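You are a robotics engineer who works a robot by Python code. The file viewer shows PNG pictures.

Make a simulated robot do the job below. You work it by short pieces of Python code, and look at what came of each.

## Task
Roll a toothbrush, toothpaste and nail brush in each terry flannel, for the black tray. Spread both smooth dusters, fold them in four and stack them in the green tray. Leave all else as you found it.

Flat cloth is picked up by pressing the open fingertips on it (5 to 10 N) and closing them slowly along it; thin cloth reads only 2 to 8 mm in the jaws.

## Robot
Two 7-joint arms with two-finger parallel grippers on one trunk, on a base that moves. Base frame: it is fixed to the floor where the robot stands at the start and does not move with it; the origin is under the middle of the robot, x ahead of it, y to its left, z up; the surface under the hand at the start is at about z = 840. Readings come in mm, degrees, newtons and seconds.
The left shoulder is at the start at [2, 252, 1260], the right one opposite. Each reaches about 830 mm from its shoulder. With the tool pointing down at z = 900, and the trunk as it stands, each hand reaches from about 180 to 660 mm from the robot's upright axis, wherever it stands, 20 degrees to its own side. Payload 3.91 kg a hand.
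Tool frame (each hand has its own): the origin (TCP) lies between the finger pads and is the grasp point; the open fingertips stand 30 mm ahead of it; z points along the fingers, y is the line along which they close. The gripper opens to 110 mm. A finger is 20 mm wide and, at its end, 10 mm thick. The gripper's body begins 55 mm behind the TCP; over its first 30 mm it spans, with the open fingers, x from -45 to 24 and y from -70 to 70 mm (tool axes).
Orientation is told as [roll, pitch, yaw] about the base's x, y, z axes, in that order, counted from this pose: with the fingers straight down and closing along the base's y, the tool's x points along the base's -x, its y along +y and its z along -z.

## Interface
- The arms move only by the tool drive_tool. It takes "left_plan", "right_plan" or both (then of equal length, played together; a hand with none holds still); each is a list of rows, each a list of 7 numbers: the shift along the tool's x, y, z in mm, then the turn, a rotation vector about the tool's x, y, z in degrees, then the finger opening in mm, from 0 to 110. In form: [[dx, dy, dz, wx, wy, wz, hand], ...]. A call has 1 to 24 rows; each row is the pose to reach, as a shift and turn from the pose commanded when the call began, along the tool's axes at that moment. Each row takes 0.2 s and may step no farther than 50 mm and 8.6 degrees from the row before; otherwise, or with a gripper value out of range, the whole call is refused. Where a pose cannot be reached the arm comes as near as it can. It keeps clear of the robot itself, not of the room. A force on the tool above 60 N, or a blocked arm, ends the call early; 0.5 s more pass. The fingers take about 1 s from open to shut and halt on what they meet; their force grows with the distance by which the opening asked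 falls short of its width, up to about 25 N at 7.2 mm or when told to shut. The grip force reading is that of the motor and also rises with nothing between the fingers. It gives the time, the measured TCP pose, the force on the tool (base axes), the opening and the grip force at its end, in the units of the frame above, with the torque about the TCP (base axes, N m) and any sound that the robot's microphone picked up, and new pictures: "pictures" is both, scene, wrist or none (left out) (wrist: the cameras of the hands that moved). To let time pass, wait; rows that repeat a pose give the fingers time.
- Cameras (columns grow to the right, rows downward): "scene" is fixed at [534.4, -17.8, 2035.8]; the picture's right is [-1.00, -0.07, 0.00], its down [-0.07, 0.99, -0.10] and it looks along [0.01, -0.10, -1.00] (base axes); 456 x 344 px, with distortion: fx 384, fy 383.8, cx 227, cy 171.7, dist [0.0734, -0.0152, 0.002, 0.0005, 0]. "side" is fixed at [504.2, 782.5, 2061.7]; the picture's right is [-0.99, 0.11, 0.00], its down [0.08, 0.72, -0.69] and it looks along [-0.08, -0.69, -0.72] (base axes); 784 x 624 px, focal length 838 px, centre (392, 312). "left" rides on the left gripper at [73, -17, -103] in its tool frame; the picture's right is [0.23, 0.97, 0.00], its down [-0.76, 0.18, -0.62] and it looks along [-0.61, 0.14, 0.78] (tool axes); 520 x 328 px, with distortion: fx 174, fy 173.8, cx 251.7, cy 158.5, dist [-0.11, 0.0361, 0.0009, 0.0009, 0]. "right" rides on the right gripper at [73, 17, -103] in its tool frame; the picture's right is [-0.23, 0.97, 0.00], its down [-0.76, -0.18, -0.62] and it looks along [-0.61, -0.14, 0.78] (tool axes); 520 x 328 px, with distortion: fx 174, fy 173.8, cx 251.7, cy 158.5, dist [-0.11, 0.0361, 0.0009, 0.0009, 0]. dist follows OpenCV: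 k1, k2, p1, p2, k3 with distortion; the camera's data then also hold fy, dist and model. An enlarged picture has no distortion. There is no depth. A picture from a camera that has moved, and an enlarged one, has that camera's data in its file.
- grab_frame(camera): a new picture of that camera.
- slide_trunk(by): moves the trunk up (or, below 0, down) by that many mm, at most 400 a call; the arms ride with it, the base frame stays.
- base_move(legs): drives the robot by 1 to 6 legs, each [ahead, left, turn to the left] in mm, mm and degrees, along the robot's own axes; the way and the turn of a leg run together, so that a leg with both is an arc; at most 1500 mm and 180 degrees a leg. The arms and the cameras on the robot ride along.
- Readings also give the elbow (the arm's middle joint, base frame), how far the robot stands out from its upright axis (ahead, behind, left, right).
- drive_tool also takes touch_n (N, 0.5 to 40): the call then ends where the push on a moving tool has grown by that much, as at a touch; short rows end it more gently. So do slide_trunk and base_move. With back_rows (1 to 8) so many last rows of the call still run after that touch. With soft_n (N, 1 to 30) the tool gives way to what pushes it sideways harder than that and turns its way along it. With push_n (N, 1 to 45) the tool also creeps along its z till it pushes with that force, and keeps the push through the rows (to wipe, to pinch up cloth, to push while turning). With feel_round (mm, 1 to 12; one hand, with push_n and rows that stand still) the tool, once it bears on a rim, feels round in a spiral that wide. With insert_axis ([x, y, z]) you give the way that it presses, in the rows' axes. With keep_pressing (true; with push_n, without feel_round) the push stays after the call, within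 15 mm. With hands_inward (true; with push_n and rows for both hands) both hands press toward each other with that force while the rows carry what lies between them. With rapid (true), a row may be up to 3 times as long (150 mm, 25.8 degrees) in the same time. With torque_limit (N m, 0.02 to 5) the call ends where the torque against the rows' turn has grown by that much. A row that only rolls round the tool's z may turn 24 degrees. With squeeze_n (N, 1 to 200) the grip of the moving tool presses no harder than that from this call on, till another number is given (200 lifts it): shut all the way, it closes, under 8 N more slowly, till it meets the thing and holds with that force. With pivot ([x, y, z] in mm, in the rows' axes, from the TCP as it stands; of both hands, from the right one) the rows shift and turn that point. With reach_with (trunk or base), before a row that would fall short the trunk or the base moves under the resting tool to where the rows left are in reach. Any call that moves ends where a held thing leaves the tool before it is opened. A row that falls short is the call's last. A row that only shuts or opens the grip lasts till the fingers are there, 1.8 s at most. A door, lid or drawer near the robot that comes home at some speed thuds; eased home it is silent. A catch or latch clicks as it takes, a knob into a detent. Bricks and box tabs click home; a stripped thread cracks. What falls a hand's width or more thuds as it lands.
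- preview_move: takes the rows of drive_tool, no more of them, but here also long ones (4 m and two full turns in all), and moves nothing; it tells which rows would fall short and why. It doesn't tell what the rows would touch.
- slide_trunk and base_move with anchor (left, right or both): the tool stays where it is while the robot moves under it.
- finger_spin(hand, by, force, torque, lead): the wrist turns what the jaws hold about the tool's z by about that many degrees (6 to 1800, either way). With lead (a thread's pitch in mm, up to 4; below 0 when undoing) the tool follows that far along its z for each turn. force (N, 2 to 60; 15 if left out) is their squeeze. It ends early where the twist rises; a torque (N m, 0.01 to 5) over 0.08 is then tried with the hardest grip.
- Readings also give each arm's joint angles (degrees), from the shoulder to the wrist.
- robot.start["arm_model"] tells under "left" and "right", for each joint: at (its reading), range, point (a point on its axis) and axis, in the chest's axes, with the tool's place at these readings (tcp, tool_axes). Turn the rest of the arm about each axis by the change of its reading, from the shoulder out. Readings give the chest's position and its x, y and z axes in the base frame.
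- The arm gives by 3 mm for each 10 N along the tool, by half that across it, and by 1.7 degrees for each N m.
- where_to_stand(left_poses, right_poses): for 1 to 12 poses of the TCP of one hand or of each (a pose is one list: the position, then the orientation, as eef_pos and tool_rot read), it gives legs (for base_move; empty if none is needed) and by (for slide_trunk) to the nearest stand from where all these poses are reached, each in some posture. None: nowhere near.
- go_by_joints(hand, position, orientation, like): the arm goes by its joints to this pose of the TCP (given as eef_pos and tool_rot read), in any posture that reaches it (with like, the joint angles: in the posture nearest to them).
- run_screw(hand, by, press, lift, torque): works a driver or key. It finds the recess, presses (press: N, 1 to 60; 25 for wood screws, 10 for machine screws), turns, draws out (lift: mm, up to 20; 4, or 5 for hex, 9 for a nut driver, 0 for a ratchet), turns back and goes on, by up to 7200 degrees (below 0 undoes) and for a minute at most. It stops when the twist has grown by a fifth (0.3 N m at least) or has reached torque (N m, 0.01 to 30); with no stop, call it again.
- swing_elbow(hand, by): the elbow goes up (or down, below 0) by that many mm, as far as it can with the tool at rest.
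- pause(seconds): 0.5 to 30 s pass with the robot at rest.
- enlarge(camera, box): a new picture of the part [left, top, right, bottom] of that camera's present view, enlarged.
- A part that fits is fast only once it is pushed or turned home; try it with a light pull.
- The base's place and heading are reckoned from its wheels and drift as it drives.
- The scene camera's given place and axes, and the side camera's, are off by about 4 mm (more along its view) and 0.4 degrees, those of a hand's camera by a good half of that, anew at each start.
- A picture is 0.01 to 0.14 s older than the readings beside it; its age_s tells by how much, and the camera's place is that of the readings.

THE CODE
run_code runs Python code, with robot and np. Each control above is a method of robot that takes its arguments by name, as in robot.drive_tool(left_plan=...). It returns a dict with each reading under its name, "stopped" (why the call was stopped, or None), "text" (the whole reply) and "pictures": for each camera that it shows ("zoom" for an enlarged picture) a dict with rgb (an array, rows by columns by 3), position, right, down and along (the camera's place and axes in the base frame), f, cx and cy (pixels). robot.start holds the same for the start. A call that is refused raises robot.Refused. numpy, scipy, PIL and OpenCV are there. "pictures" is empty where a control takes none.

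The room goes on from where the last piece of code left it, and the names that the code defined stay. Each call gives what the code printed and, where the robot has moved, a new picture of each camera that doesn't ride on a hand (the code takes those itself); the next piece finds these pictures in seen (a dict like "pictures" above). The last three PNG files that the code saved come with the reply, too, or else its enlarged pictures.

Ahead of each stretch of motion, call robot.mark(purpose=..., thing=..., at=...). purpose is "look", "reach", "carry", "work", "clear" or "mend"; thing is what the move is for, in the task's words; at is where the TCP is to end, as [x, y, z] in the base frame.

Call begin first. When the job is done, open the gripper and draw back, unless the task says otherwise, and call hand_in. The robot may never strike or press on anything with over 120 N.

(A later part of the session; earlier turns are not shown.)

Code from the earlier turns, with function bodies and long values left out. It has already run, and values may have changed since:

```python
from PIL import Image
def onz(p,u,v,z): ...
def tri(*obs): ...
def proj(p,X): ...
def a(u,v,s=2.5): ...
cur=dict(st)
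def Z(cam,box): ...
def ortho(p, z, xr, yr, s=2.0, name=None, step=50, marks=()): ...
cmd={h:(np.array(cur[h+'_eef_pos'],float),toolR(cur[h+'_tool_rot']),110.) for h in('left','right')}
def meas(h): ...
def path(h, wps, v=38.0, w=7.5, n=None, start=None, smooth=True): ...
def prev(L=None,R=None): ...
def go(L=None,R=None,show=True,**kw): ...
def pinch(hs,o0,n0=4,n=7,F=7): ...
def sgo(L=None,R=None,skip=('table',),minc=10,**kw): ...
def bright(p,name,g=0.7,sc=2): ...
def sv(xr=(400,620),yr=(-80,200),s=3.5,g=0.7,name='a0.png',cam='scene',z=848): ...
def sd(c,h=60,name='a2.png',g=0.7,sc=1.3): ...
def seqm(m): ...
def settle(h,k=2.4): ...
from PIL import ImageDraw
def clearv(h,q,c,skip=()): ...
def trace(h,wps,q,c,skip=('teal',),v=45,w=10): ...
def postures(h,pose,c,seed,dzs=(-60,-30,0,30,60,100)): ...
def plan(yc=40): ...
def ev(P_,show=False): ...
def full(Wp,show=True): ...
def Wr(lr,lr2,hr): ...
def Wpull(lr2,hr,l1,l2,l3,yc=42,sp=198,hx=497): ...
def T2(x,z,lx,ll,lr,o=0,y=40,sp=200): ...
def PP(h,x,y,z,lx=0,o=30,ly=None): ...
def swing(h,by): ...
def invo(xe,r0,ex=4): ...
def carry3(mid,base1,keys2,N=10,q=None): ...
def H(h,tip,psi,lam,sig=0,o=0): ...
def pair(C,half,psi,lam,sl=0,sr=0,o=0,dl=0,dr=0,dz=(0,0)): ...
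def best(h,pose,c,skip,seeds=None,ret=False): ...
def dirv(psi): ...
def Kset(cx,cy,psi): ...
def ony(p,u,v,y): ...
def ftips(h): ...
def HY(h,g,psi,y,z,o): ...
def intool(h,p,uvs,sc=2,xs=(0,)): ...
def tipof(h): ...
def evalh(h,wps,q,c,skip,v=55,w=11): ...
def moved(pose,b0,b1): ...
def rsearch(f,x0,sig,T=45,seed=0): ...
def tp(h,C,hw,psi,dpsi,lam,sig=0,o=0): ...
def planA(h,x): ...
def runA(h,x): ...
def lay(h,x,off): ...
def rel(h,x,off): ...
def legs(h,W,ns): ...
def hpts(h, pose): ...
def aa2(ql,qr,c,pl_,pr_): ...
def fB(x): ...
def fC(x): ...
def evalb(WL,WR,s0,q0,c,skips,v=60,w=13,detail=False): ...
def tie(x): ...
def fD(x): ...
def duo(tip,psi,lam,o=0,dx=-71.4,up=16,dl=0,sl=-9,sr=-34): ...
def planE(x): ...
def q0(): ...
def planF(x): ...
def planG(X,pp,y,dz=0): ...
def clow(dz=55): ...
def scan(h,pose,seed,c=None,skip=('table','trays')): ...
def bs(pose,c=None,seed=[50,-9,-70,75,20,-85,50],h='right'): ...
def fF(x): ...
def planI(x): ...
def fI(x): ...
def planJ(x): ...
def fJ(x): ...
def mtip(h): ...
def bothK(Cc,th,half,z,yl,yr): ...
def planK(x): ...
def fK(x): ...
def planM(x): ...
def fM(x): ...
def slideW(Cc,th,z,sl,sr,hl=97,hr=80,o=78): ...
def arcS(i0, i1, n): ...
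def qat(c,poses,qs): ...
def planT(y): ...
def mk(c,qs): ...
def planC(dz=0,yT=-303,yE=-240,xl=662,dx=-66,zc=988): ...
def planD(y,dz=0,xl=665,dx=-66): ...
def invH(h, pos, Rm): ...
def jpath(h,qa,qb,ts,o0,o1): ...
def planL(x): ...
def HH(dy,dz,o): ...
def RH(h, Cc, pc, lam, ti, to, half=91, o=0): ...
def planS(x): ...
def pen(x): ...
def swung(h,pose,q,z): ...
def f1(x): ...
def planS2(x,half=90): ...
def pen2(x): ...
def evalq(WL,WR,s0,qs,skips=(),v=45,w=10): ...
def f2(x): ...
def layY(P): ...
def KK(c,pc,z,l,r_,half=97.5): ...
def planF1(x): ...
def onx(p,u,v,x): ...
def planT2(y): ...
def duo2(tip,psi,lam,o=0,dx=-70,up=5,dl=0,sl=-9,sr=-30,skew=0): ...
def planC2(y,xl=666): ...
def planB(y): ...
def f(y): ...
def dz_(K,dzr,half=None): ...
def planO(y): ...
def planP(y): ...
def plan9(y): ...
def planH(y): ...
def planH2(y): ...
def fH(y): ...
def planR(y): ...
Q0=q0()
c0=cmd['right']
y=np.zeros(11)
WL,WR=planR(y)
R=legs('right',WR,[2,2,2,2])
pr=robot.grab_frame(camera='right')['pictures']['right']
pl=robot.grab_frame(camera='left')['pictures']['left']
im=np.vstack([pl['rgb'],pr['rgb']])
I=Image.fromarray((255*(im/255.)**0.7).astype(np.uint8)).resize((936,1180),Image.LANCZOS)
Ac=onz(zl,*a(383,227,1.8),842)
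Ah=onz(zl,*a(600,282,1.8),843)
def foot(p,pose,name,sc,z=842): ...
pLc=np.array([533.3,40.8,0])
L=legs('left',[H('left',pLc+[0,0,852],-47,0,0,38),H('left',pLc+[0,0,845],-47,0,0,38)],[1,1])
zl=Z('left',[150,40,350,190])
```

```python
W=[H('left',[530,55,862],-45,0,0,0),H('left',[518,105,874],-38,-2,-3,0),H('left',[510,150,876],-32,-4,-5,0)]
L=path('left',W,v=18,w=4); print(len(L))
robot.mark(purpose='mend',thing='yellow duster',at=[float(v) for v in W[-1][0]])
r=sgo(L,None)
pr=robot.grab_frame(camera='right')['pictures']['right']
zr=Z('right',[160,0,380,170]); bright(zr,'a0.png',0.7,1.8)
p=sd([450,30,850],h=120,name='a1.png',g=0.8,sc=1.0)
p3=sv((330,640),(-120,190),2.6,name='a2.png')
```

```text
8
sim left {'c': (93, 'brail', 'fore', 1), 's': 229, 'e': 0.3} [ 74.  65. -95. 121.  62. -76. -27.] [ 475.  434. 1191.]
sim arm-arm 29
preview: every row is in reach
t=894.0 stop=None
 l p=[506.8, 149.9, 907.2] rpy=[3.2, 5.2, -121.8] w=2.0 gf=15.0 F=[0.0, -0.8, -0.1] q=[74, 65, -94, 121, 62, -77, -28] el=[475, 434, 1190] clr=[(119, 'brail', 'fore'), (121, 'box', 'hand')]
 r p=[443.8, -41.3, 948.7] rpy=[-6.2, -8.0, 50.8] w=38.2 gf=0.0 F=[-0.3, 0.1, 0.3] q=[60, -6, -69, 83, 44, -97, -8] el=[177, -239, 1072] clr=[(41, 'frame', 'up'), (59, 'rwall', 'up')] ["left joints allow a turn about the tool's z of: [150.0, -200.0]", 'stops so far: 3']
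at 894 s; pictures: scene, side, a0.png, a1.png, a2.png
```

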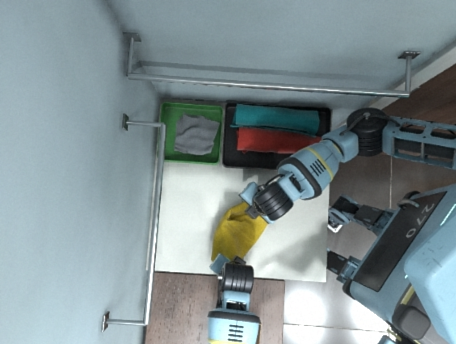

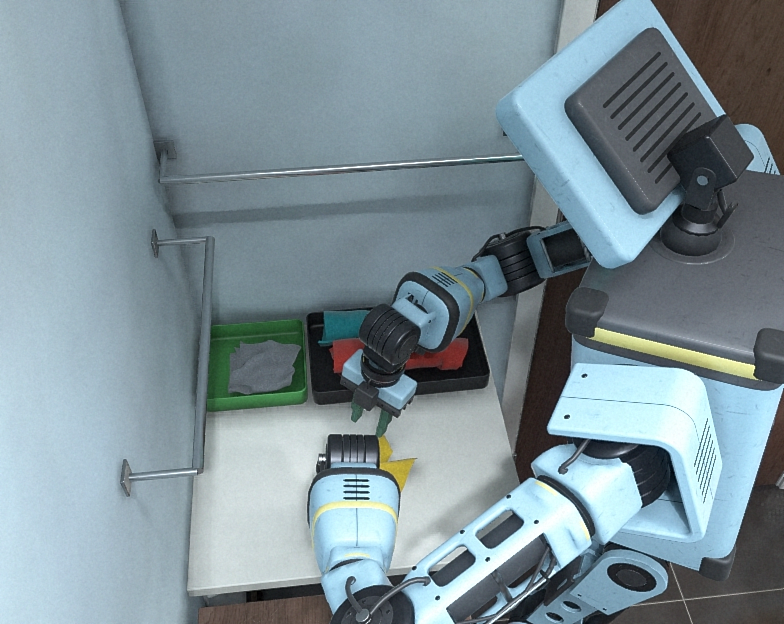

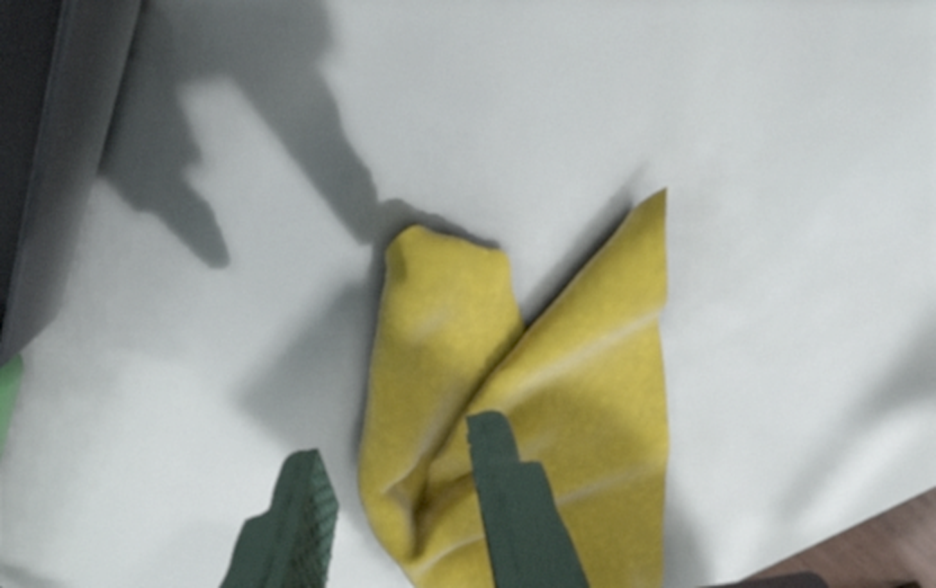

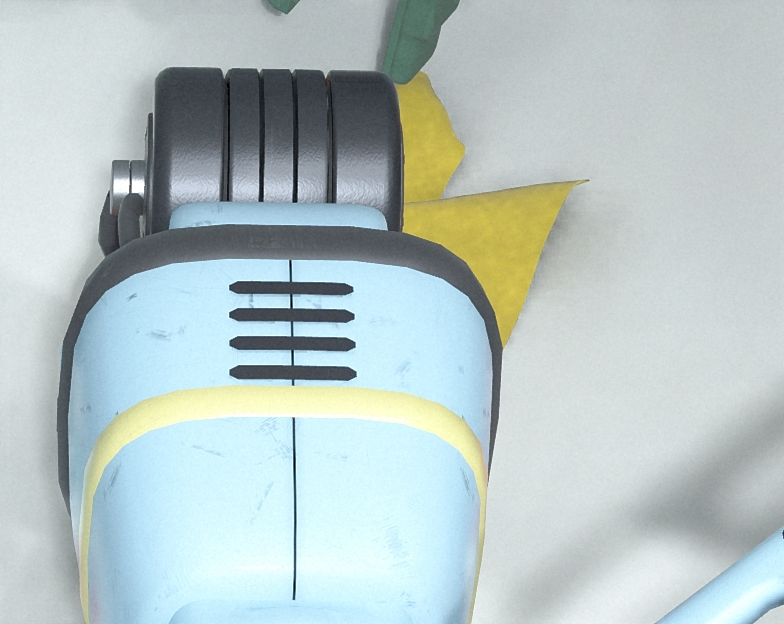

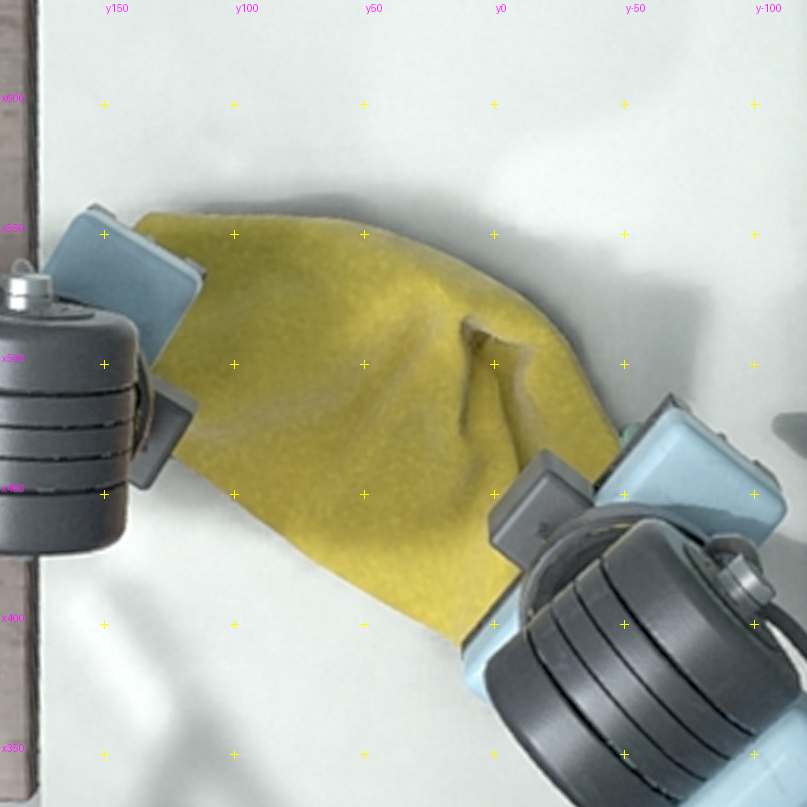

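```python
zr=Z('right',[230,25,345,135]); bright(zr,'a0.png',0.7,1.8)
p=sd([400,-5,850],h=45,name='a1.png',g=1.0,sc=1.2)
zz=Z('right',[160,0,380,170])
im=ortho(zz,850,(350,520),(-100,80),4.5,'a2.png',step=20)
pl=robot.grab_frame(camera='left')['pictures']['left']
```

```text
at 894 s; pictures: a0.png, a1.png, a2.png
```

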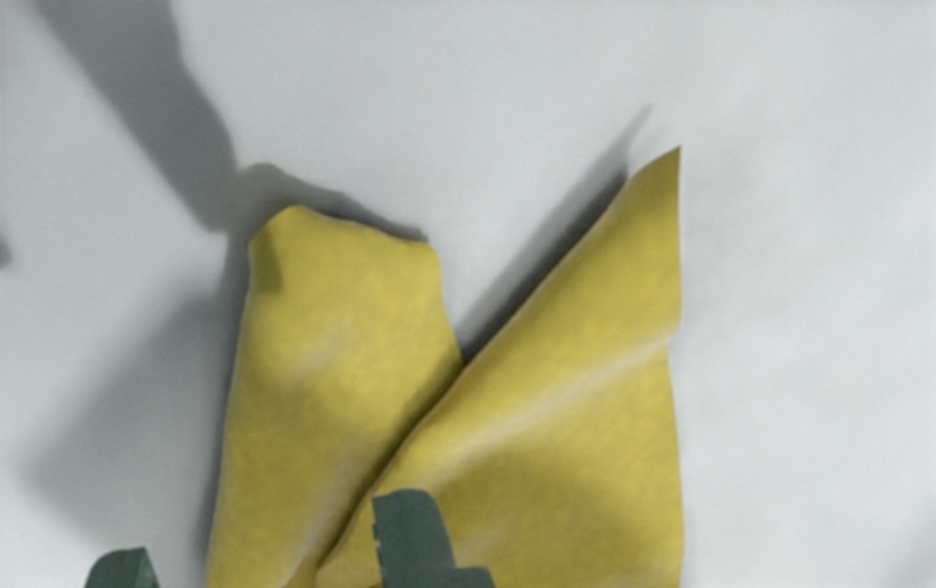

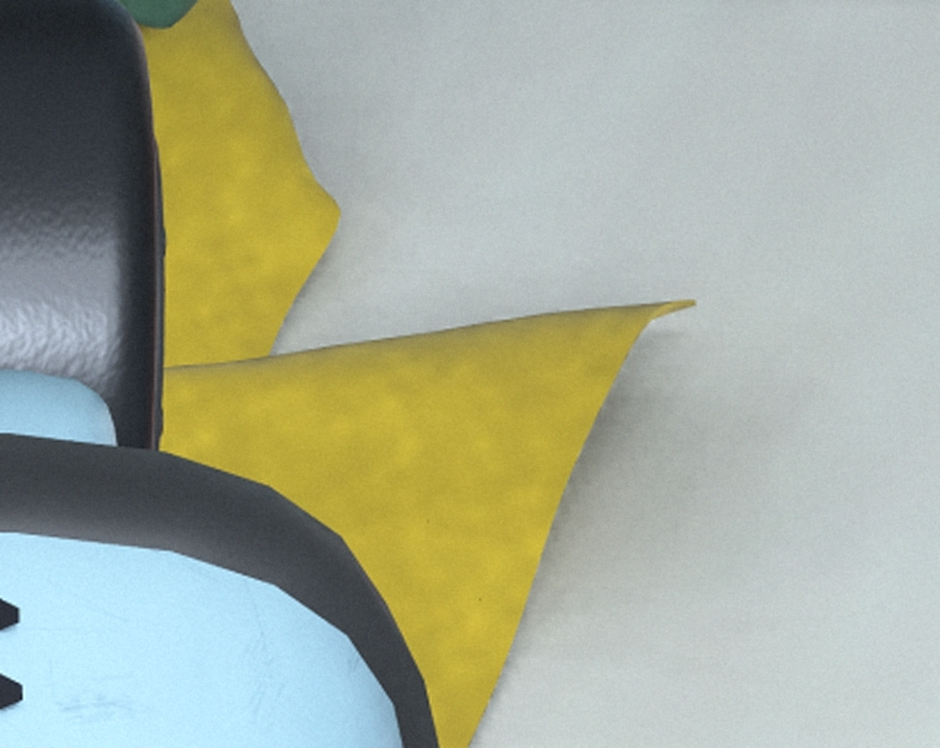

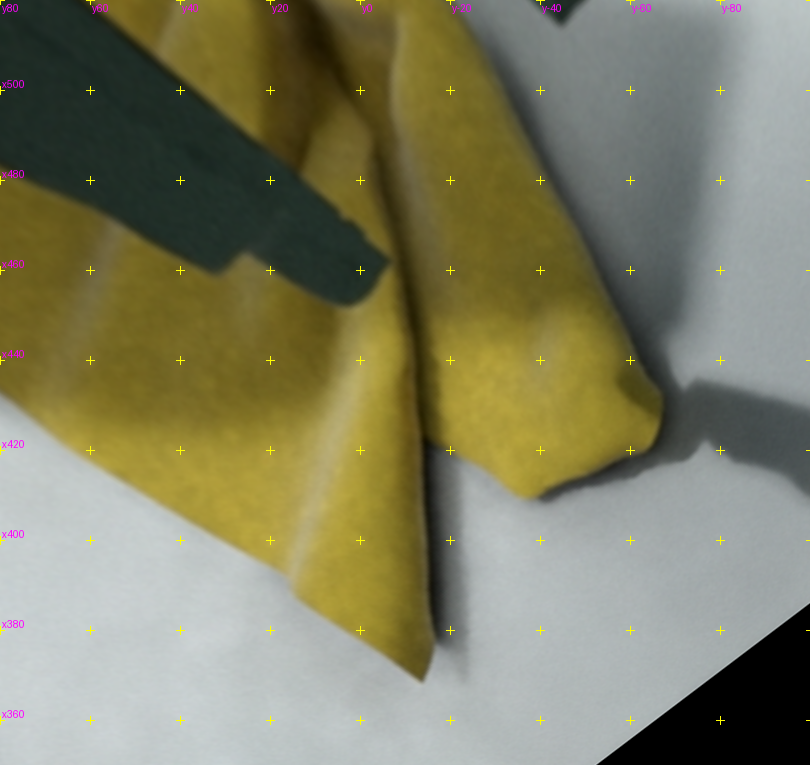

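```python
W=[H('left',[485,178,874],-25,-4,-3,0),H('left',[462,205,872],-18,-3,-2,0)]
o,q=evalb(W,[cmd['right']]*2,cmd,q0(),None,('table',),v=45,w=10,detail=True)
L=path('left',W,v=16,w=4); print(len(L))
robot.mark(purpose='mend',thing='yellow duster',at=[float(v) for v in W[-1][0]])
if o[:,0].min()>20:
    r=sgo(L,None)
zz=Z('right',[160,0,380,170]); bright(zz,'a0.png',0.7,1.8)
p=sd([410,15,850],h=60,name='a1.png',g=1.0,sc=1.0)
p3=sv((330,600),(-100,220),2.6,name='a2.png')
```

```text
0 (54, 'err') (45, 'frame up') 127 [71, 71, -94, 127, 60, -74, -20] [60, -6, -69, 83, 44, -97, -8] [177, -240, 1071]
1 (47, 'jl') (45, 'frame up') 146 [68, 76, -95, 132, 58, -72, -13] [60, -6, -69, 83, 44, -97, -8] [177, -240, 1071]
5
sim left {'c': (87, 'box', 'hand', 4), 's': 196, 'e': 0} [ 68.  76. -95. 132.  58. -72. -13.] [ 441.  488. 1204.]
sim arm-arm 82
preview: every row is in reach
t=895.5 stop=None
 l p=[459.6, 205.5, 903.5] rpy=[2.6, 2.3, -108.1] w=2.0 gf=14.4 F=[0.1, -0.3, 0.2] q=[68, 76, -94, 132, 59, -73, -14] el=[440, 489, 1204] clr=[(87, 'box', 'hand'), (154, 'counter', 'hand')]
 r p=[443.7, -41.2, 948.6] rpy=[-6.2, -8.0, 50.8] w=38.2 gf=0.0 F=[-0.5, 0.1, 0.1] q=[60, -6, -69, 83, 44, -97, -8] el=[177, -239, 1072] clr=[(41, 'frame', 'up'), (59, 'rwall', 'up')] ["left joints allow a turn about the tool's z of: [160.0, -190.0]", 'stops so far: 3']
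at 896 s; pictures: scene, side, a0.png, a1.png, a2.png
```

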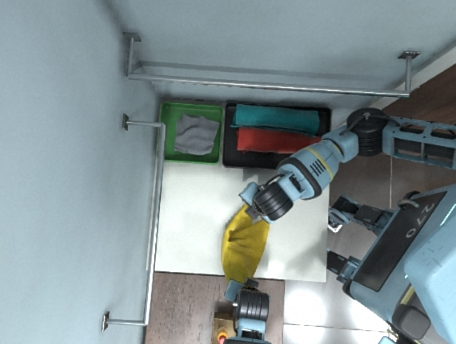

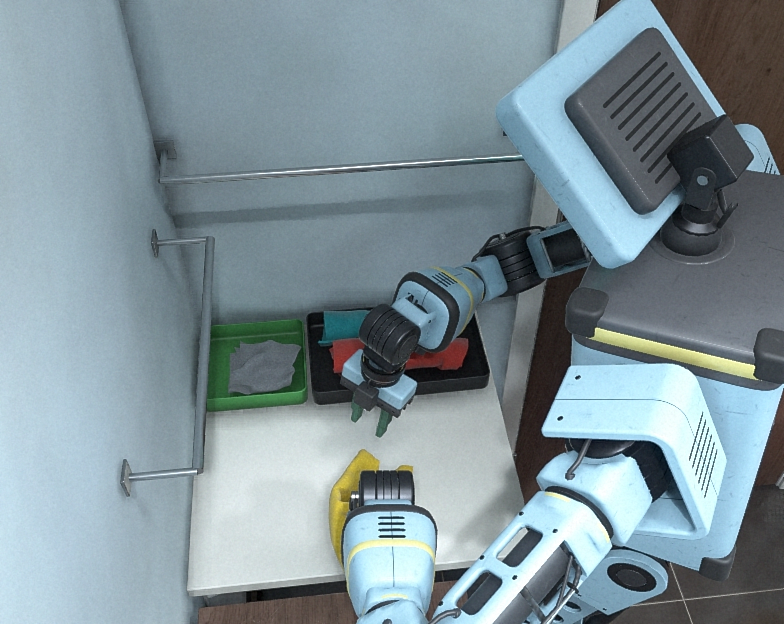

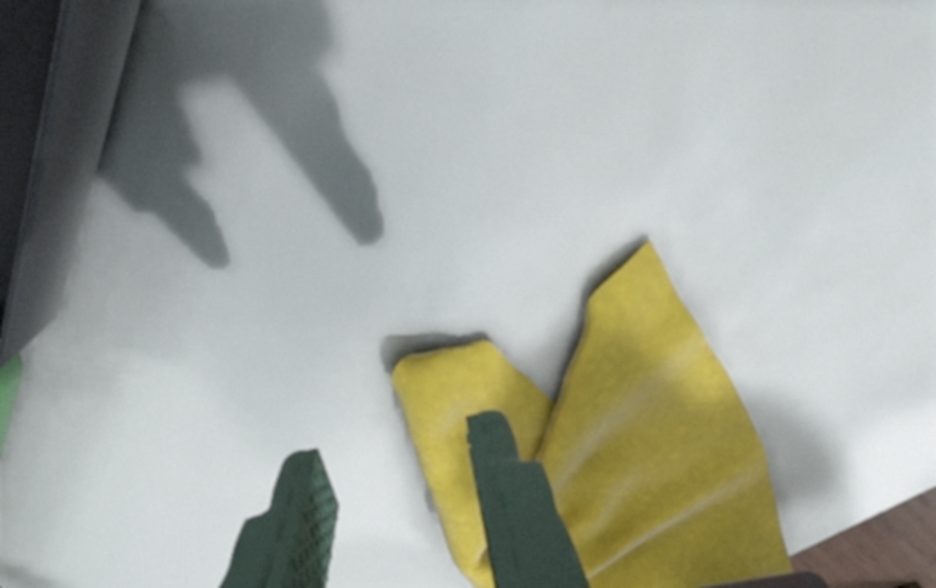

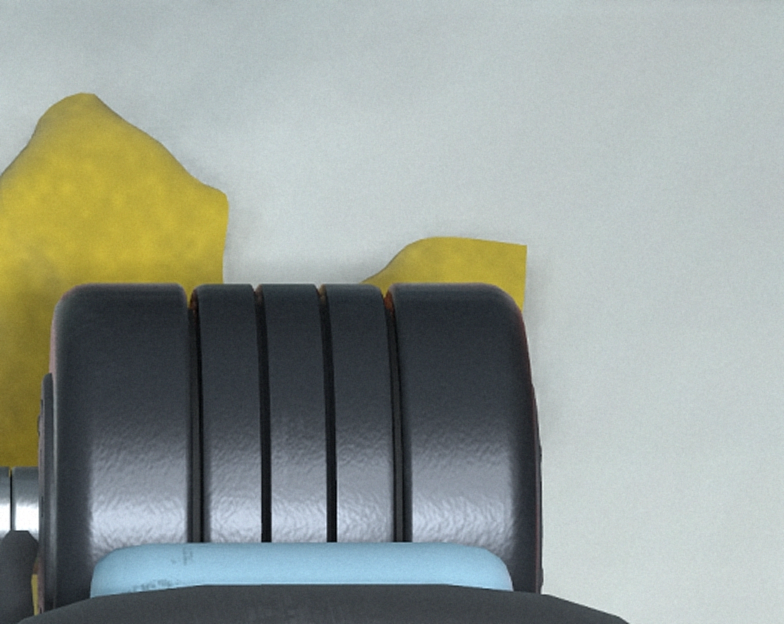

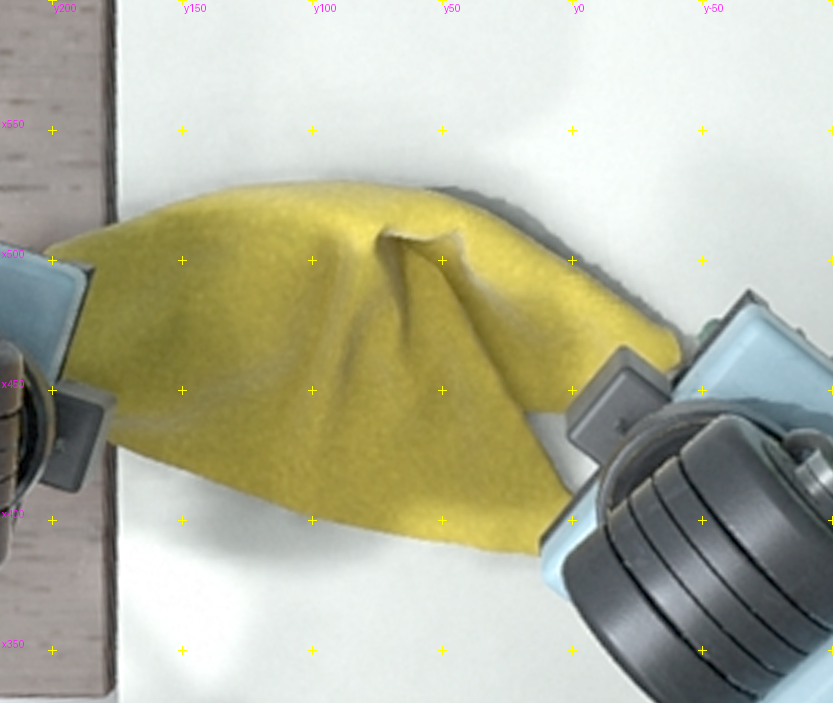

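```python
for n,(u,v,z) in dict(corner=(649,238,842),hem25=(588,297,846),emerge=(553,402,850),lobe1=(487,340,848),lobe2=(394,368,852),e1=(700,340,846),e2=(765,460,855)).items(): print(n,onz(zz,*a(u,v,1.8),z).round())
print(tri((p,526,245),(zz,*a(649,238,1.8))))
for P_,ps,lam,sg in [((410,10,850),-10,-20,-5),((370,22,850),-14,-20,-5),((370,22,842),-14,0,-5),((370,22,850),-14,-20,5),((370,22,842),-14,0,-12)]:
    rs=scan('right',H('right',P_,ps,lam,sg,38),Q0['right'],None,skip=('table',))
    print(P_,ps,lam,sg,max(rs,key=lambda t:t[0]))
```

```text
corner [380.  -3. 842.]
hem25 [403.  -5. 846.]
emerge [436.  14. 850.]
lobe1 [434. -21. 848.]
lobe2 [462. -42. 852.]
e1 [388.  37. 846.]
e2 [400.  94. 855.]
(array([380.7,  -2.5, 841.3]), [0.9, 0.9])
(410, 10, 850) -10 -20 -5 (63, (59, 'frame', 'up'), 68, [47, -4, -77, 92, 24, -89, -31], [126, -221, 1010])
(370, 22, 850) -14 -20 -5 (60, (59, 'frame', 'up'), 65, [44, -3, -80, 99, 21, -93, -23], [111, -221, 998])
(370, 22, 842) -14 0 -5 (53, (50, 'frame', 'up'), 87, [57, -6, -83, 85, 51, -91, -23], [163, -230, 1050])
(370, 22, 850) -14 -20 5 (42, (64, 'frame', 'up'), 78, [56, -8, -92, 93, 29, -98, -10], [162, -216, 1044])
(370, 22, 842) -14 0 -12 (63, (61, 'frame', 'up'), 68, [46, -4, -71, 88, 43, -93, -31], [126, -219, 1009])
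at 896 s; pictures: none, as the robot has not moved
```

```python
def nearC(Cp,ps,lam,sg,o=38):
    pos,R_,_=H('right',[0,0,0],ps,lam,sg,o)
    cs=[pos+R_@[0,s*(o/2+9),30] for s in(1,-1)]; c=min(cs,key=lambda v:v@dirv(ps))
    return (pos-c+np.array(Cp,float),R_,o)
k=nearC([389,11,842],-10,-24,-3); print(k[0]+k[1]@[0,0,30],[ (k[0]+k[1]@[0,s*28,30]).round() for s in(1,-1)])
W=[H('right',[425,-12,895],-24,-16,-5,38),nearC([389,11,862],-10,-24,-3),nearC([389,11,848],-10,-24,-3),nearC([345,23,842],-14,-24,-3),H('right',[366,18,846],-14,0,-4,38)]
o,q=evalb([cmd['left']]*5,W,cmd,q0(),None,('table',),v=45,w=10,detail=True)
```

```text
[414.19066618   6.55820589 853.38862601] [array([389.,  11., 842.]), array([439.,   2., 865.])]
0 (47, 'jl') (44, 'frame up') 126 [68, 76, -94, 132, 58, -73, -13] [59, -5, -79, 91, 37, -94, -14] [168, -241, 1061]
1 (47, 'jl') (36, 'frame up') 126 [68, 76, -94, 132, 58, -73, -13] [59, -3, -87, 95, 30, -87, -19] [159, -249, 1054]
2 (47, 'jl') (37, 'frame up') 132 [68, 76, -94, 132, 58, -73, -13] [58, -3, -88, 94, 29, -85, -20] [156, -248, 1049]
3 (47, 'jl') (37, 'frame up') 136 [68, 76, -94, 132, 58, -73, -13] [54, -1, -91, 101, 24, -91, -11] [140, -247, 1032]
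4 (47, 'jl') (43, 'frame up') 120 [68, 76, -94, 132, 58, -73, -13] [55, -6, -81, 86, 48, -94, -23] [158, -227, 1043]
at 896 s; pictures: none, as the robot has not moved
```

```python
R=path('right',W[:2],v=30,w=7); print(len(R))
robot.mark(purpose='mend',thing='yellow duster',at=[float(v) for v in W[1][0]])
r=sgo(None,R)
zz=Z('right',[170,20,400,190]); bright(zz,'a0.png',0.7,1.8)
foot(zz,W[2],'a0.png',1.8)
print(onz(zz,*a(0,0,1.8),842))
```

```text
5
sim right {'c': (31, 'frame', 'up', 4), 's': 96, 'e': 0} [ 59.  -3. -87.  95.  30. -87. -19.] [ 159. -249. 1054.]
sim arm-arm 88
preview: every row is in reach
t=897.1 stop=None
 l p=[459.7, 205.4, 903.6] rpy=[2.7, 2.3, -108.1] w=2.0 gf=14.8 F=[0.2, -0.3, 0.2] q=[68, 76, -94, 132, 59, -73, -14] el=[440, 489, 1204] clr=[(88, 'box', 'hand'), (154, 'counter', 'hand')]
 r p=[402.5, 7.4, 899.4] rpy=[-24.1, -2.3, 81.4] w=38.2 gf=0.1 F=[-0.6, 0.2, 0.2] q=[58, -3, -88, 95, 30, -87, -20] el=[159, -248, 1053] clr=[(32, 'frame', 'up'), (50, 'rwall', 'up')] ["right joints allow a turn about the tool's z of: [90.0, -180.0]", 'stops so far: 3']
[ 488.18421415 -106.64739444  842.        ]
at 897 s; pictures: scene, side, a0.png
```

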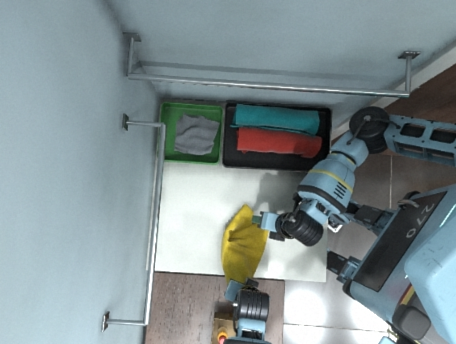

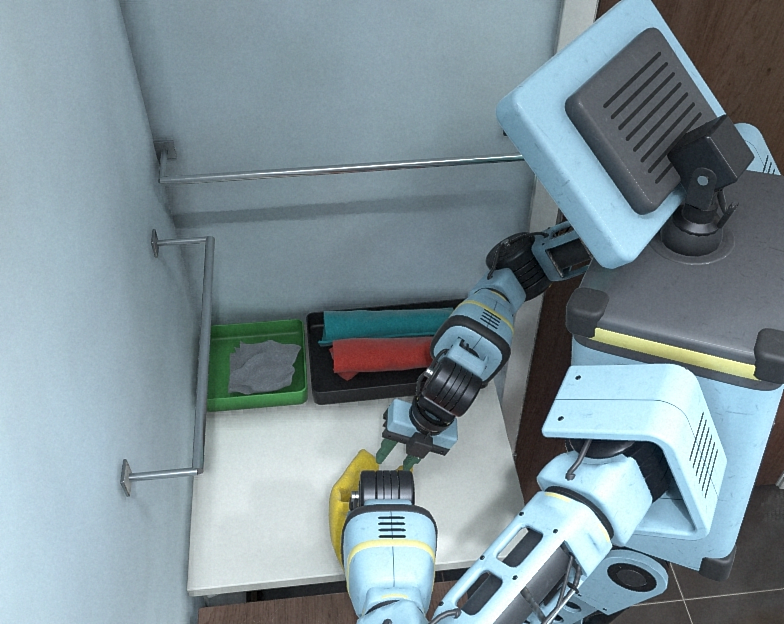

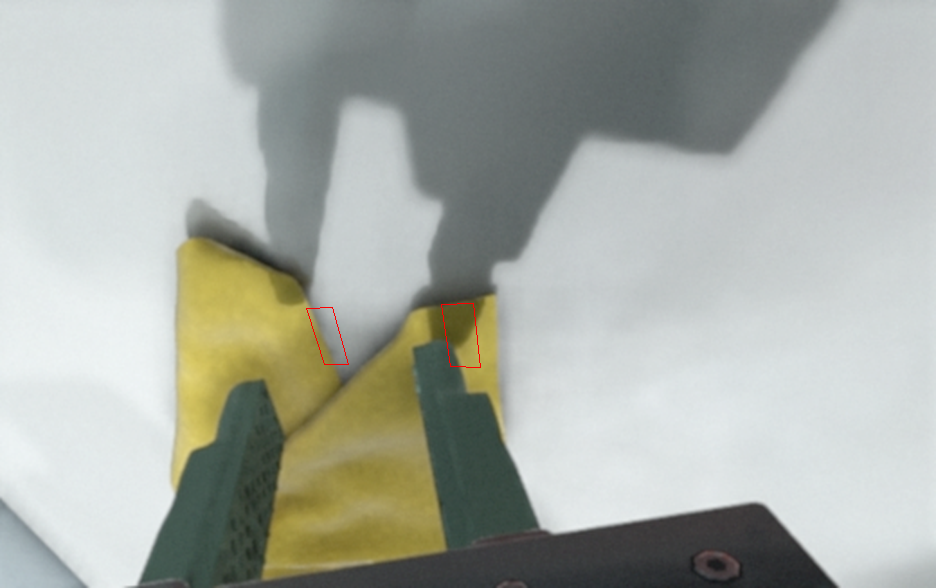

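```python
k0=nearC([389.5,13.5,845],-10,-24,-3); k1=nearC([345,25,845],-14,-24,-3)
robot.mark(purpose='mend',thing='yellow duster',at=[float(v) for v in k1[0]])
r=go(None,path('right',[k0],n=2),show=False)
R=[k0]*3+path('right',[k1],n=5,start=k0)
r=go(None,R,push_n=4); settle('right'); print(mtip('right'))
zz=Z('right',[130,20,400,200]); bright(zz,'a0.png',0.7,1.8)
p3=sv((300,570),(-100,220),2.6,name='a2.png')
```

```text
t=900.0 stop=None
 l p=[459.3, 205.5, 903.2] rpy=[2.6, 2.3, -108.1] w=2.0 gf=15.0 F=[0.1, -0.2, 0.1] q=[68, 76, -94, 132, 59, -73, -14] el=[440, 489, 1203] clr=[(87, 'box', 'hand'), (153, 'counter', 'hand')]
 r p=[363.9, 20.3, 880.9] rpy=[-24.2, -2.9, 77.7] w=36.5 gf=0.1 F=[2.5, 0.3, 15.4] q=[54, -2, -90, 100, 24, -90, -13] el=[141, -243, 1032] clr=[(36, 'frame', 'up'), (54, 'rwall', 'up')] ["right joints allow a turn about the tool's z of: [90.0, -180.0]", 'stops so far: 3']
[376.21032495  19.03284506 853.57143952]
at 900 s; pictures: scene, side, a0.png, a2.png
```

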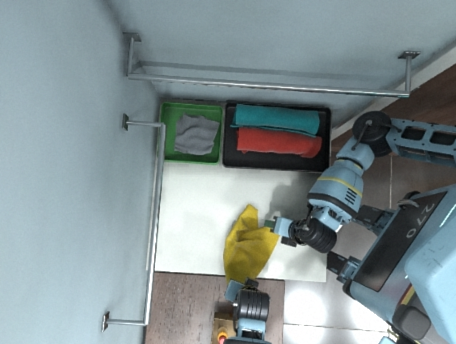

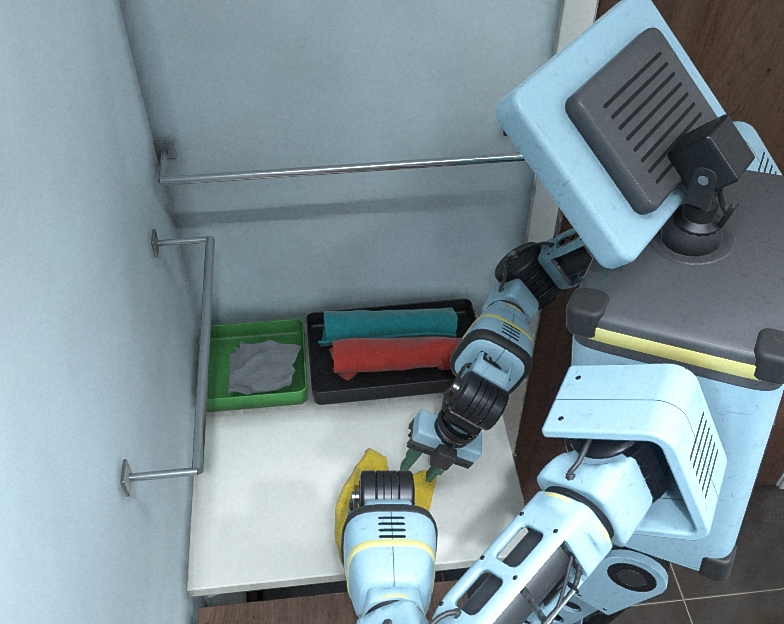

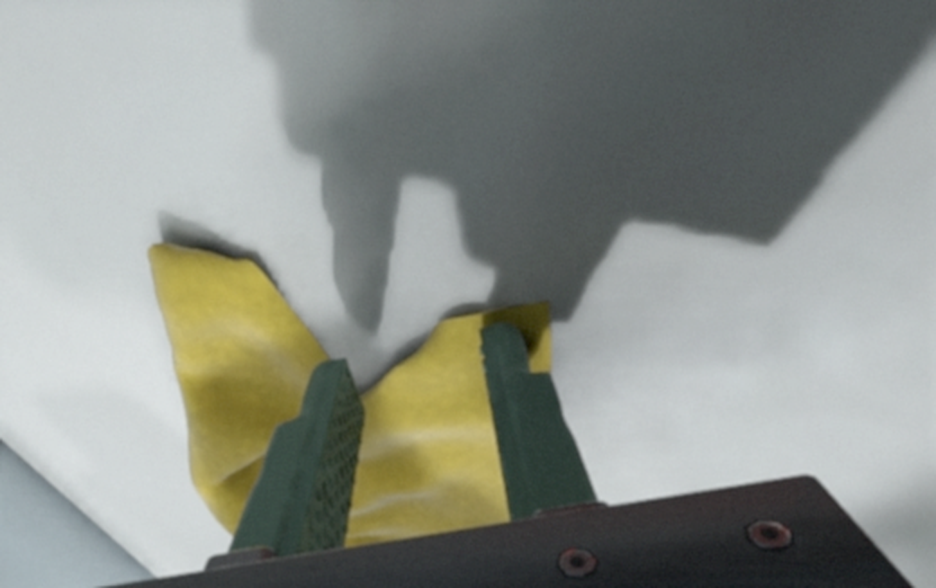

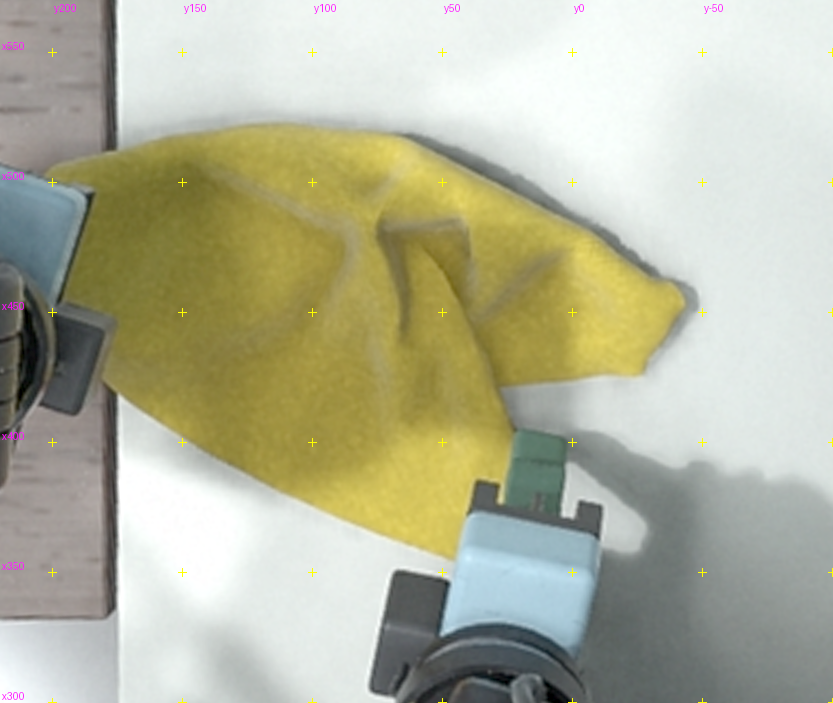

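```python
for n,(u,v,z) in dict(corner=(550,301,842),hem=(441,320,845),emerge=(365,392,850),lobe1=(255,260,848),lobe2=(152,247,852),lm=(310,338,846)).items(): print(n,onz(zz,*a(u,v,1.8),z).round())
pm,Rm=meas('right'); print([(pm+Rm@[0,s*27.5,30]).round(1) for s in(1,-1)])
Cp=np.array([348.5,25,845])
k2=nearC(Cp,-20,-2,-3,76); k3=nearC(Cp,-20,-2,-3,110)
Image.fromarray((255*(zz['rgb']/255.)**0.7).astype(np.uint8)).resize((936,588)).save('a0.png')
foot(zz,k2,'a0.png',1.8,z=845); foot(zz,k3,'a0.png',1.8,z=845)
o,q=evalb([cmd['left']]*2,[k2,k3],cmd,q0(),None,('table',),v=45,w=10,detail=True)
```

```text
corner [339.  12. 842.]
hem [369.   9. 845.]
emerge [405.  24. 850.]
lobe1 [417. -25. 848.]
lobe2 [449. -41. 852.]
lm [417.   3. 846.]
[array([351.8,  24.9, 842.3]), array([400.6,  13.1, 864.8])]
0 (48, 'jl') (41, 'j2') 115 [68, 76, -94, 132, 58, -73, -13] [55, -8, -79, 81, 45, -94, -21] [164, -218, 1047]
1 (48, 'jl') (34, 'j2') 115 [68, 76, -94, 132, 58, -73, -13] [57, -9, -78, 77, 46, -93, -23] [171, -214, 1054]
at 900 s; pictures: a0.png
```

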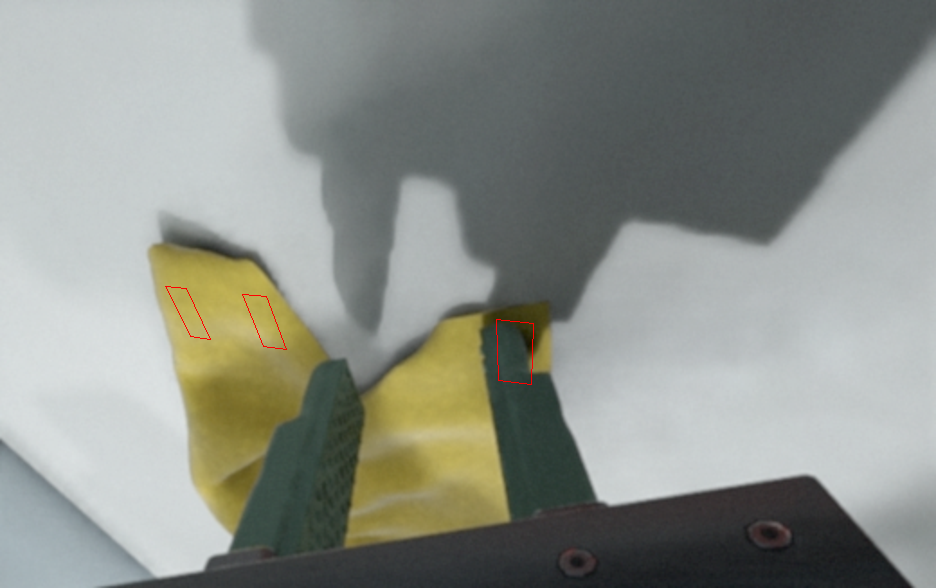

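```python
Cp=np.array([349,25,845.5])
k1=nearC([350.5,25,845],-17,-18,-3,62); k2=nearC(Cp,-20,-2.5,-3,71); k3=nearC(Cp,-20,-2.5,-3,110)
robot.mark(purpose='mend',thing='yellow duster',at=[float(v) for v in k3[0]])
r=go(None,legs('right',[k1,k2],[2,3])+[k2])
print(cur['right_moment'])
R=[k2]*3+path('right',[k3],n=5,start=k2)+[k3]
r=go(None,R,push_n=6); settle('right'); print(mtip('right'),cur['right_moment'])
zz=Z('right',[80,20,420,220]); bright(zz,'a0.png',0.7,1.8)
p3=sv((300,570),(-100,220),2.6,name='a2.png')
```

```text
t=902.1 stop=None
 l p=[460.0, 205.3, 903.7] rpy=[2.7, 2.3, -108.1] w=2.0 gf=15.1 F=[0.1, -0.2, 0.1] q=[68, 76, -94, 132, 59, -73, -14] el=[440, 489, 1204] clr=[(88, 'box', 'hand'), (154, 'counter', 'hand')]
 r p=[386.4, 7.9, 876.9] rpy=[-2.5, -2.8, 69.7] w=70.5 gf=0.1 F=[-0.3, 0.3, 0.4] q=[54, -8, -79, 82, 44, -95, -20] el=[161, -218, 1043] clr=[(62, 'frame', 'up'), (80, 'rwall', 'up')] ["right joints allow a turn about the tool's z of: [60.0, -160.0]", 'stops so far: 3']
[-0.07, -0.05, 0.0]
t=904.4 stop=None
 l p=[459.8, 205.4, 903.6] rpy=[2.7, 2.3, -108.1] w=2.0 gf=14.8 F=[0.3, -0.4, 0.2] q=[68, 76, -94, 132, 59, -73, -14] el=[440, 489, 1204] clr=[(88, 'box', 'hand'), (154, 'counter', 'hand')]
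 r p=[405.3, 1.7, 874.1] rpy=[-1.8, -2.4, 69.9] w=110.0 gf=0.7 F=[-1.4, 0.8, 4.4] q=[56, -10, -78, 77, 45, -93, -24] el=[169, -211, 1050] clr=[(69, 'frame', 'up'), (87, 'rwall', 'up')] ["right joints allow a turn about the tool's z of: [60.0, -160.0]", 'stops so far: 3']
[406.6164461    2.55533508 844.1411053 ] [-0.01, 0.2, -0.01]
at 904 s; pictures: scene, side, a0.png, a2.png
```

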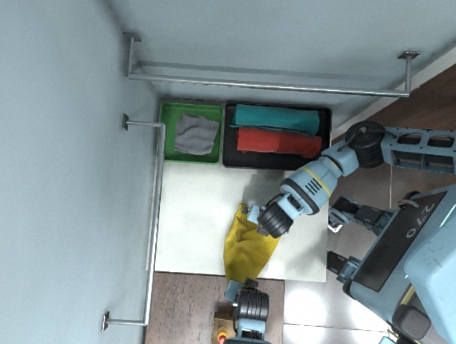

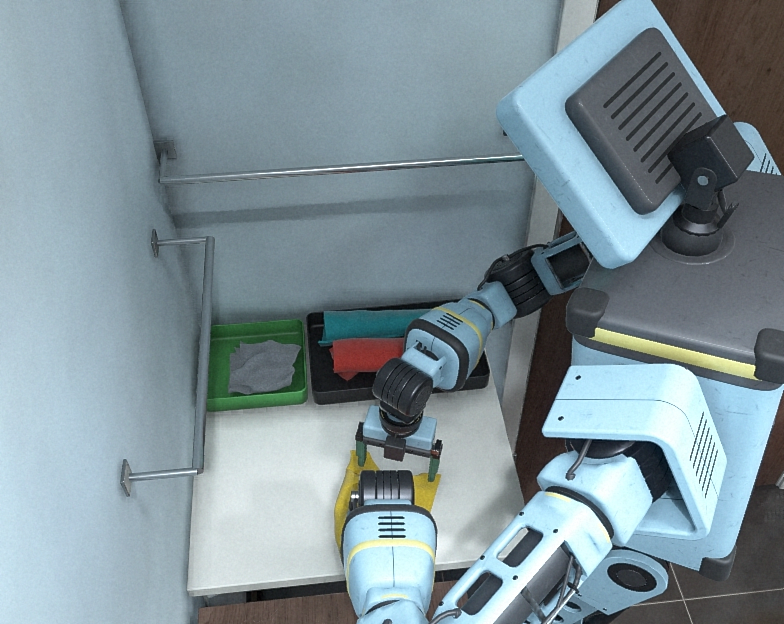

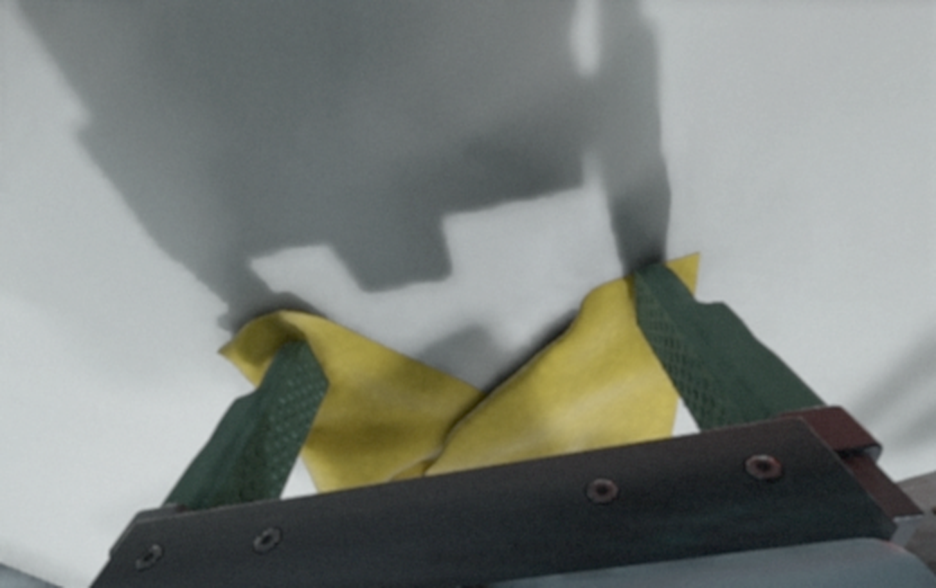

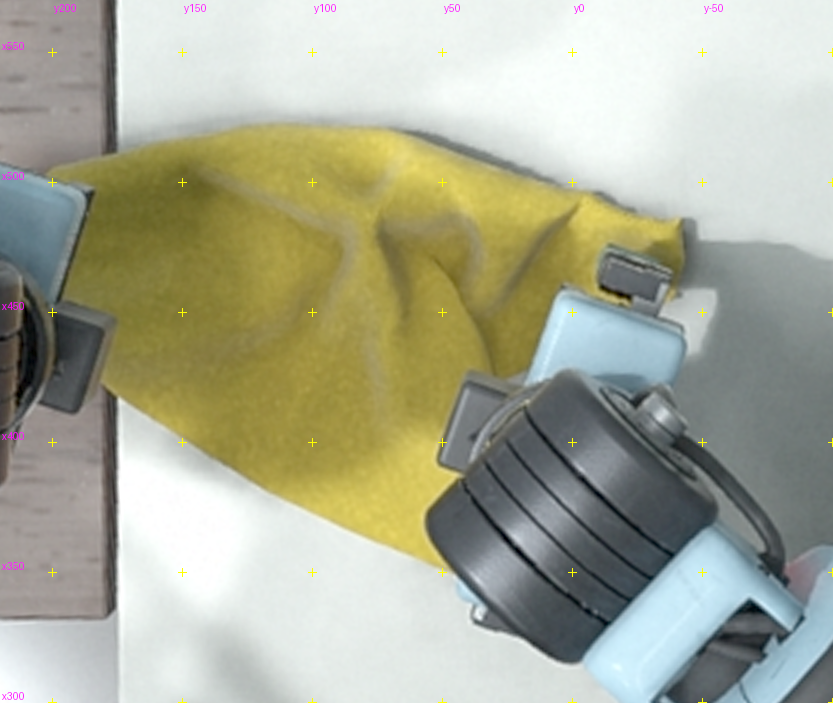

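```python
def farC(Cp,ps,lam,sg,o=110):
    pos,R_,_=H('right',[0,0,0],ps,lam,sg,o)
    cs=[pos+R_@[0,s*(o/2+5),30] for s in(1,-1)]; c=max(cs,key=lambda v:v@dirv(ps))
    return (pos-c+np.array(Cp,float),R_,o)
pm,Rm=meas('right'); print([(pm+Rm@[0,s*60,30]).round(1) for s in(1,-1)])
for n,(u,v,z) in dict(corner=(699,253,842),hem=(585,295,845),k2=(570,325,846),emerge=(482,391,848),lobe1=(280,310,852),lobe2=(218,352,850)).items(): print(n,onz(zz,*a(u,v,1.8),z).round())
for sg in(-3,-12):
  W=[farC([464,-18,846],-16,4,sg*.6),farC([495,-26,846],-4,4,sg),farC([530,-36,846],2,3,sg)]
  o,q=evalb([cmd['left']]*3,W,cmd,q0(),None,('table',),v=45,w=10,detail=True)
```

```text
[array([350.3,  23.2, 842.3]), array([462.9, -18.1, 846. ])]
corner [335.  17. 842.]
hem [369.  10. 845.]
k2 [378.  17. 846.]
emerge [417.  24. 848.]
lobe1 [451. -40. 852.]
lobe2 [483. -41. 850.]
0 (48, 'jl') (22, 'j2') 119 [68, 76, -94, 132, 58, -73, -13] [58, -11, -76, 71, 51, -96, -31] [179, -206, 1062]
1 (48, 'jl') (18, 'j2') 128 [68, 76, -94, 132, 58, -73, -13] [67, -12, -84, 63, 64, -87, -45] [203, -217, 1103]
2 (48, 'jl') (-8, 'j2') 156 [68, 76, -94, 132, 58, -73, -13] [70, -16, -84, 50, 65, -84, -59] [215, -196, 1118]
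0 (48, 'jl') (40, 'j2') 139 [68, 76, -94, 132, 58, -73, -13] [56, -8, -74, 75, 52, -93, -32] [169, -220, 1053]
1 (48, 'jl') (36, 'j2') 156 [68, 76, -94, 132, 58, -73, -13] [60, -9, -72, 65, 58, -89, -51] [180, -223, 1069]
2 (48, 'jl') (7, 'j2') 176 [68, 76, -94, 132, 58, -73, -13] [64, -14, -71, 51, 61, -86, -65] [200, -204, 1093]
at 904 s; pictures: none, as the robot has not moved
```

```python
W=[farC([464,-18,846],-17,2,-4),farC([490,-25,846],-5,2,-7),farC([521,-34,846],-1,0,-9)]
o,q=evalb([cmd['left']]*3,W,cmd,q0(),None,('table',),v=45,w=10,detail=True)
R=legs('right',W,[2,4,4]); print(prev(None,R))
robot.mark(purpose='mend',thing='yellow duster',at=[float(v) for v in W[-1][0]])
r=go(None,R,push_n=4); settle('right'); print(mtip('right'),cur['right_moment'])
zz=Z('right',[80,20,460,260]); bright(zz,'a0.png',0.7,1.8)
p3=sv((300,570),(-100,220),2.6,name='a2.png')
```

```text
0 (48, 'jl') (33, 'j2') 125 [68, 76, -94, 132, 58, -73, -13] [57, -10, -76, 75, 49, -94, -29] [172, -214, 1055]
1 (48, 'jl') (34, 'j2') 138 [68, 76, -94, 132, 58, -73, -13] [60, -9, -75, 68, 54, -90, -46] [180, -221, 1068]
2 (48, 'jl') (23, 'j2') 168 [68, 76, -94, 132, 58, -73, -13] [62, -11, -74, 60, 56, -86, -56] [190, -215, 1080]
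preview: every row is in reach
every row is in reach
t=906.9 stop=None
 l p=[459.5, 205.4, 903.7] rpy=[2.7, 2.3, -108.1] w=2.0 gf=14.6 F=[0.2, -0.4, 0.2] q=[68, 76, -94, 132, 59, -73, -14] el=[440, 489, 1204] clr=[(88, 'box', 'hand'), (154, 'counter', 'hand')]
 r p=[460.7, -37.7, 871.9] rpy=[-0.6, -9.2, 89.2] w=110.0 gf=0.4 F=[-2.3, 0.9, 4.8] q=[61, -11, -73, 60, 55, -85, -57] el=[188, -216, 1077] clr=[(65, 'black', 'hand'), (65, 'frame', 'up')] ["right joints allow a turn about the tool's z of: [90.0, -120.0]", 'stops so far: 3']
[461.08108793 -32.90868114 842.28753581] [-0.12, -0.07, -0.02]
at 907 s; pictures: scene, side, a0.png, a2.png
```

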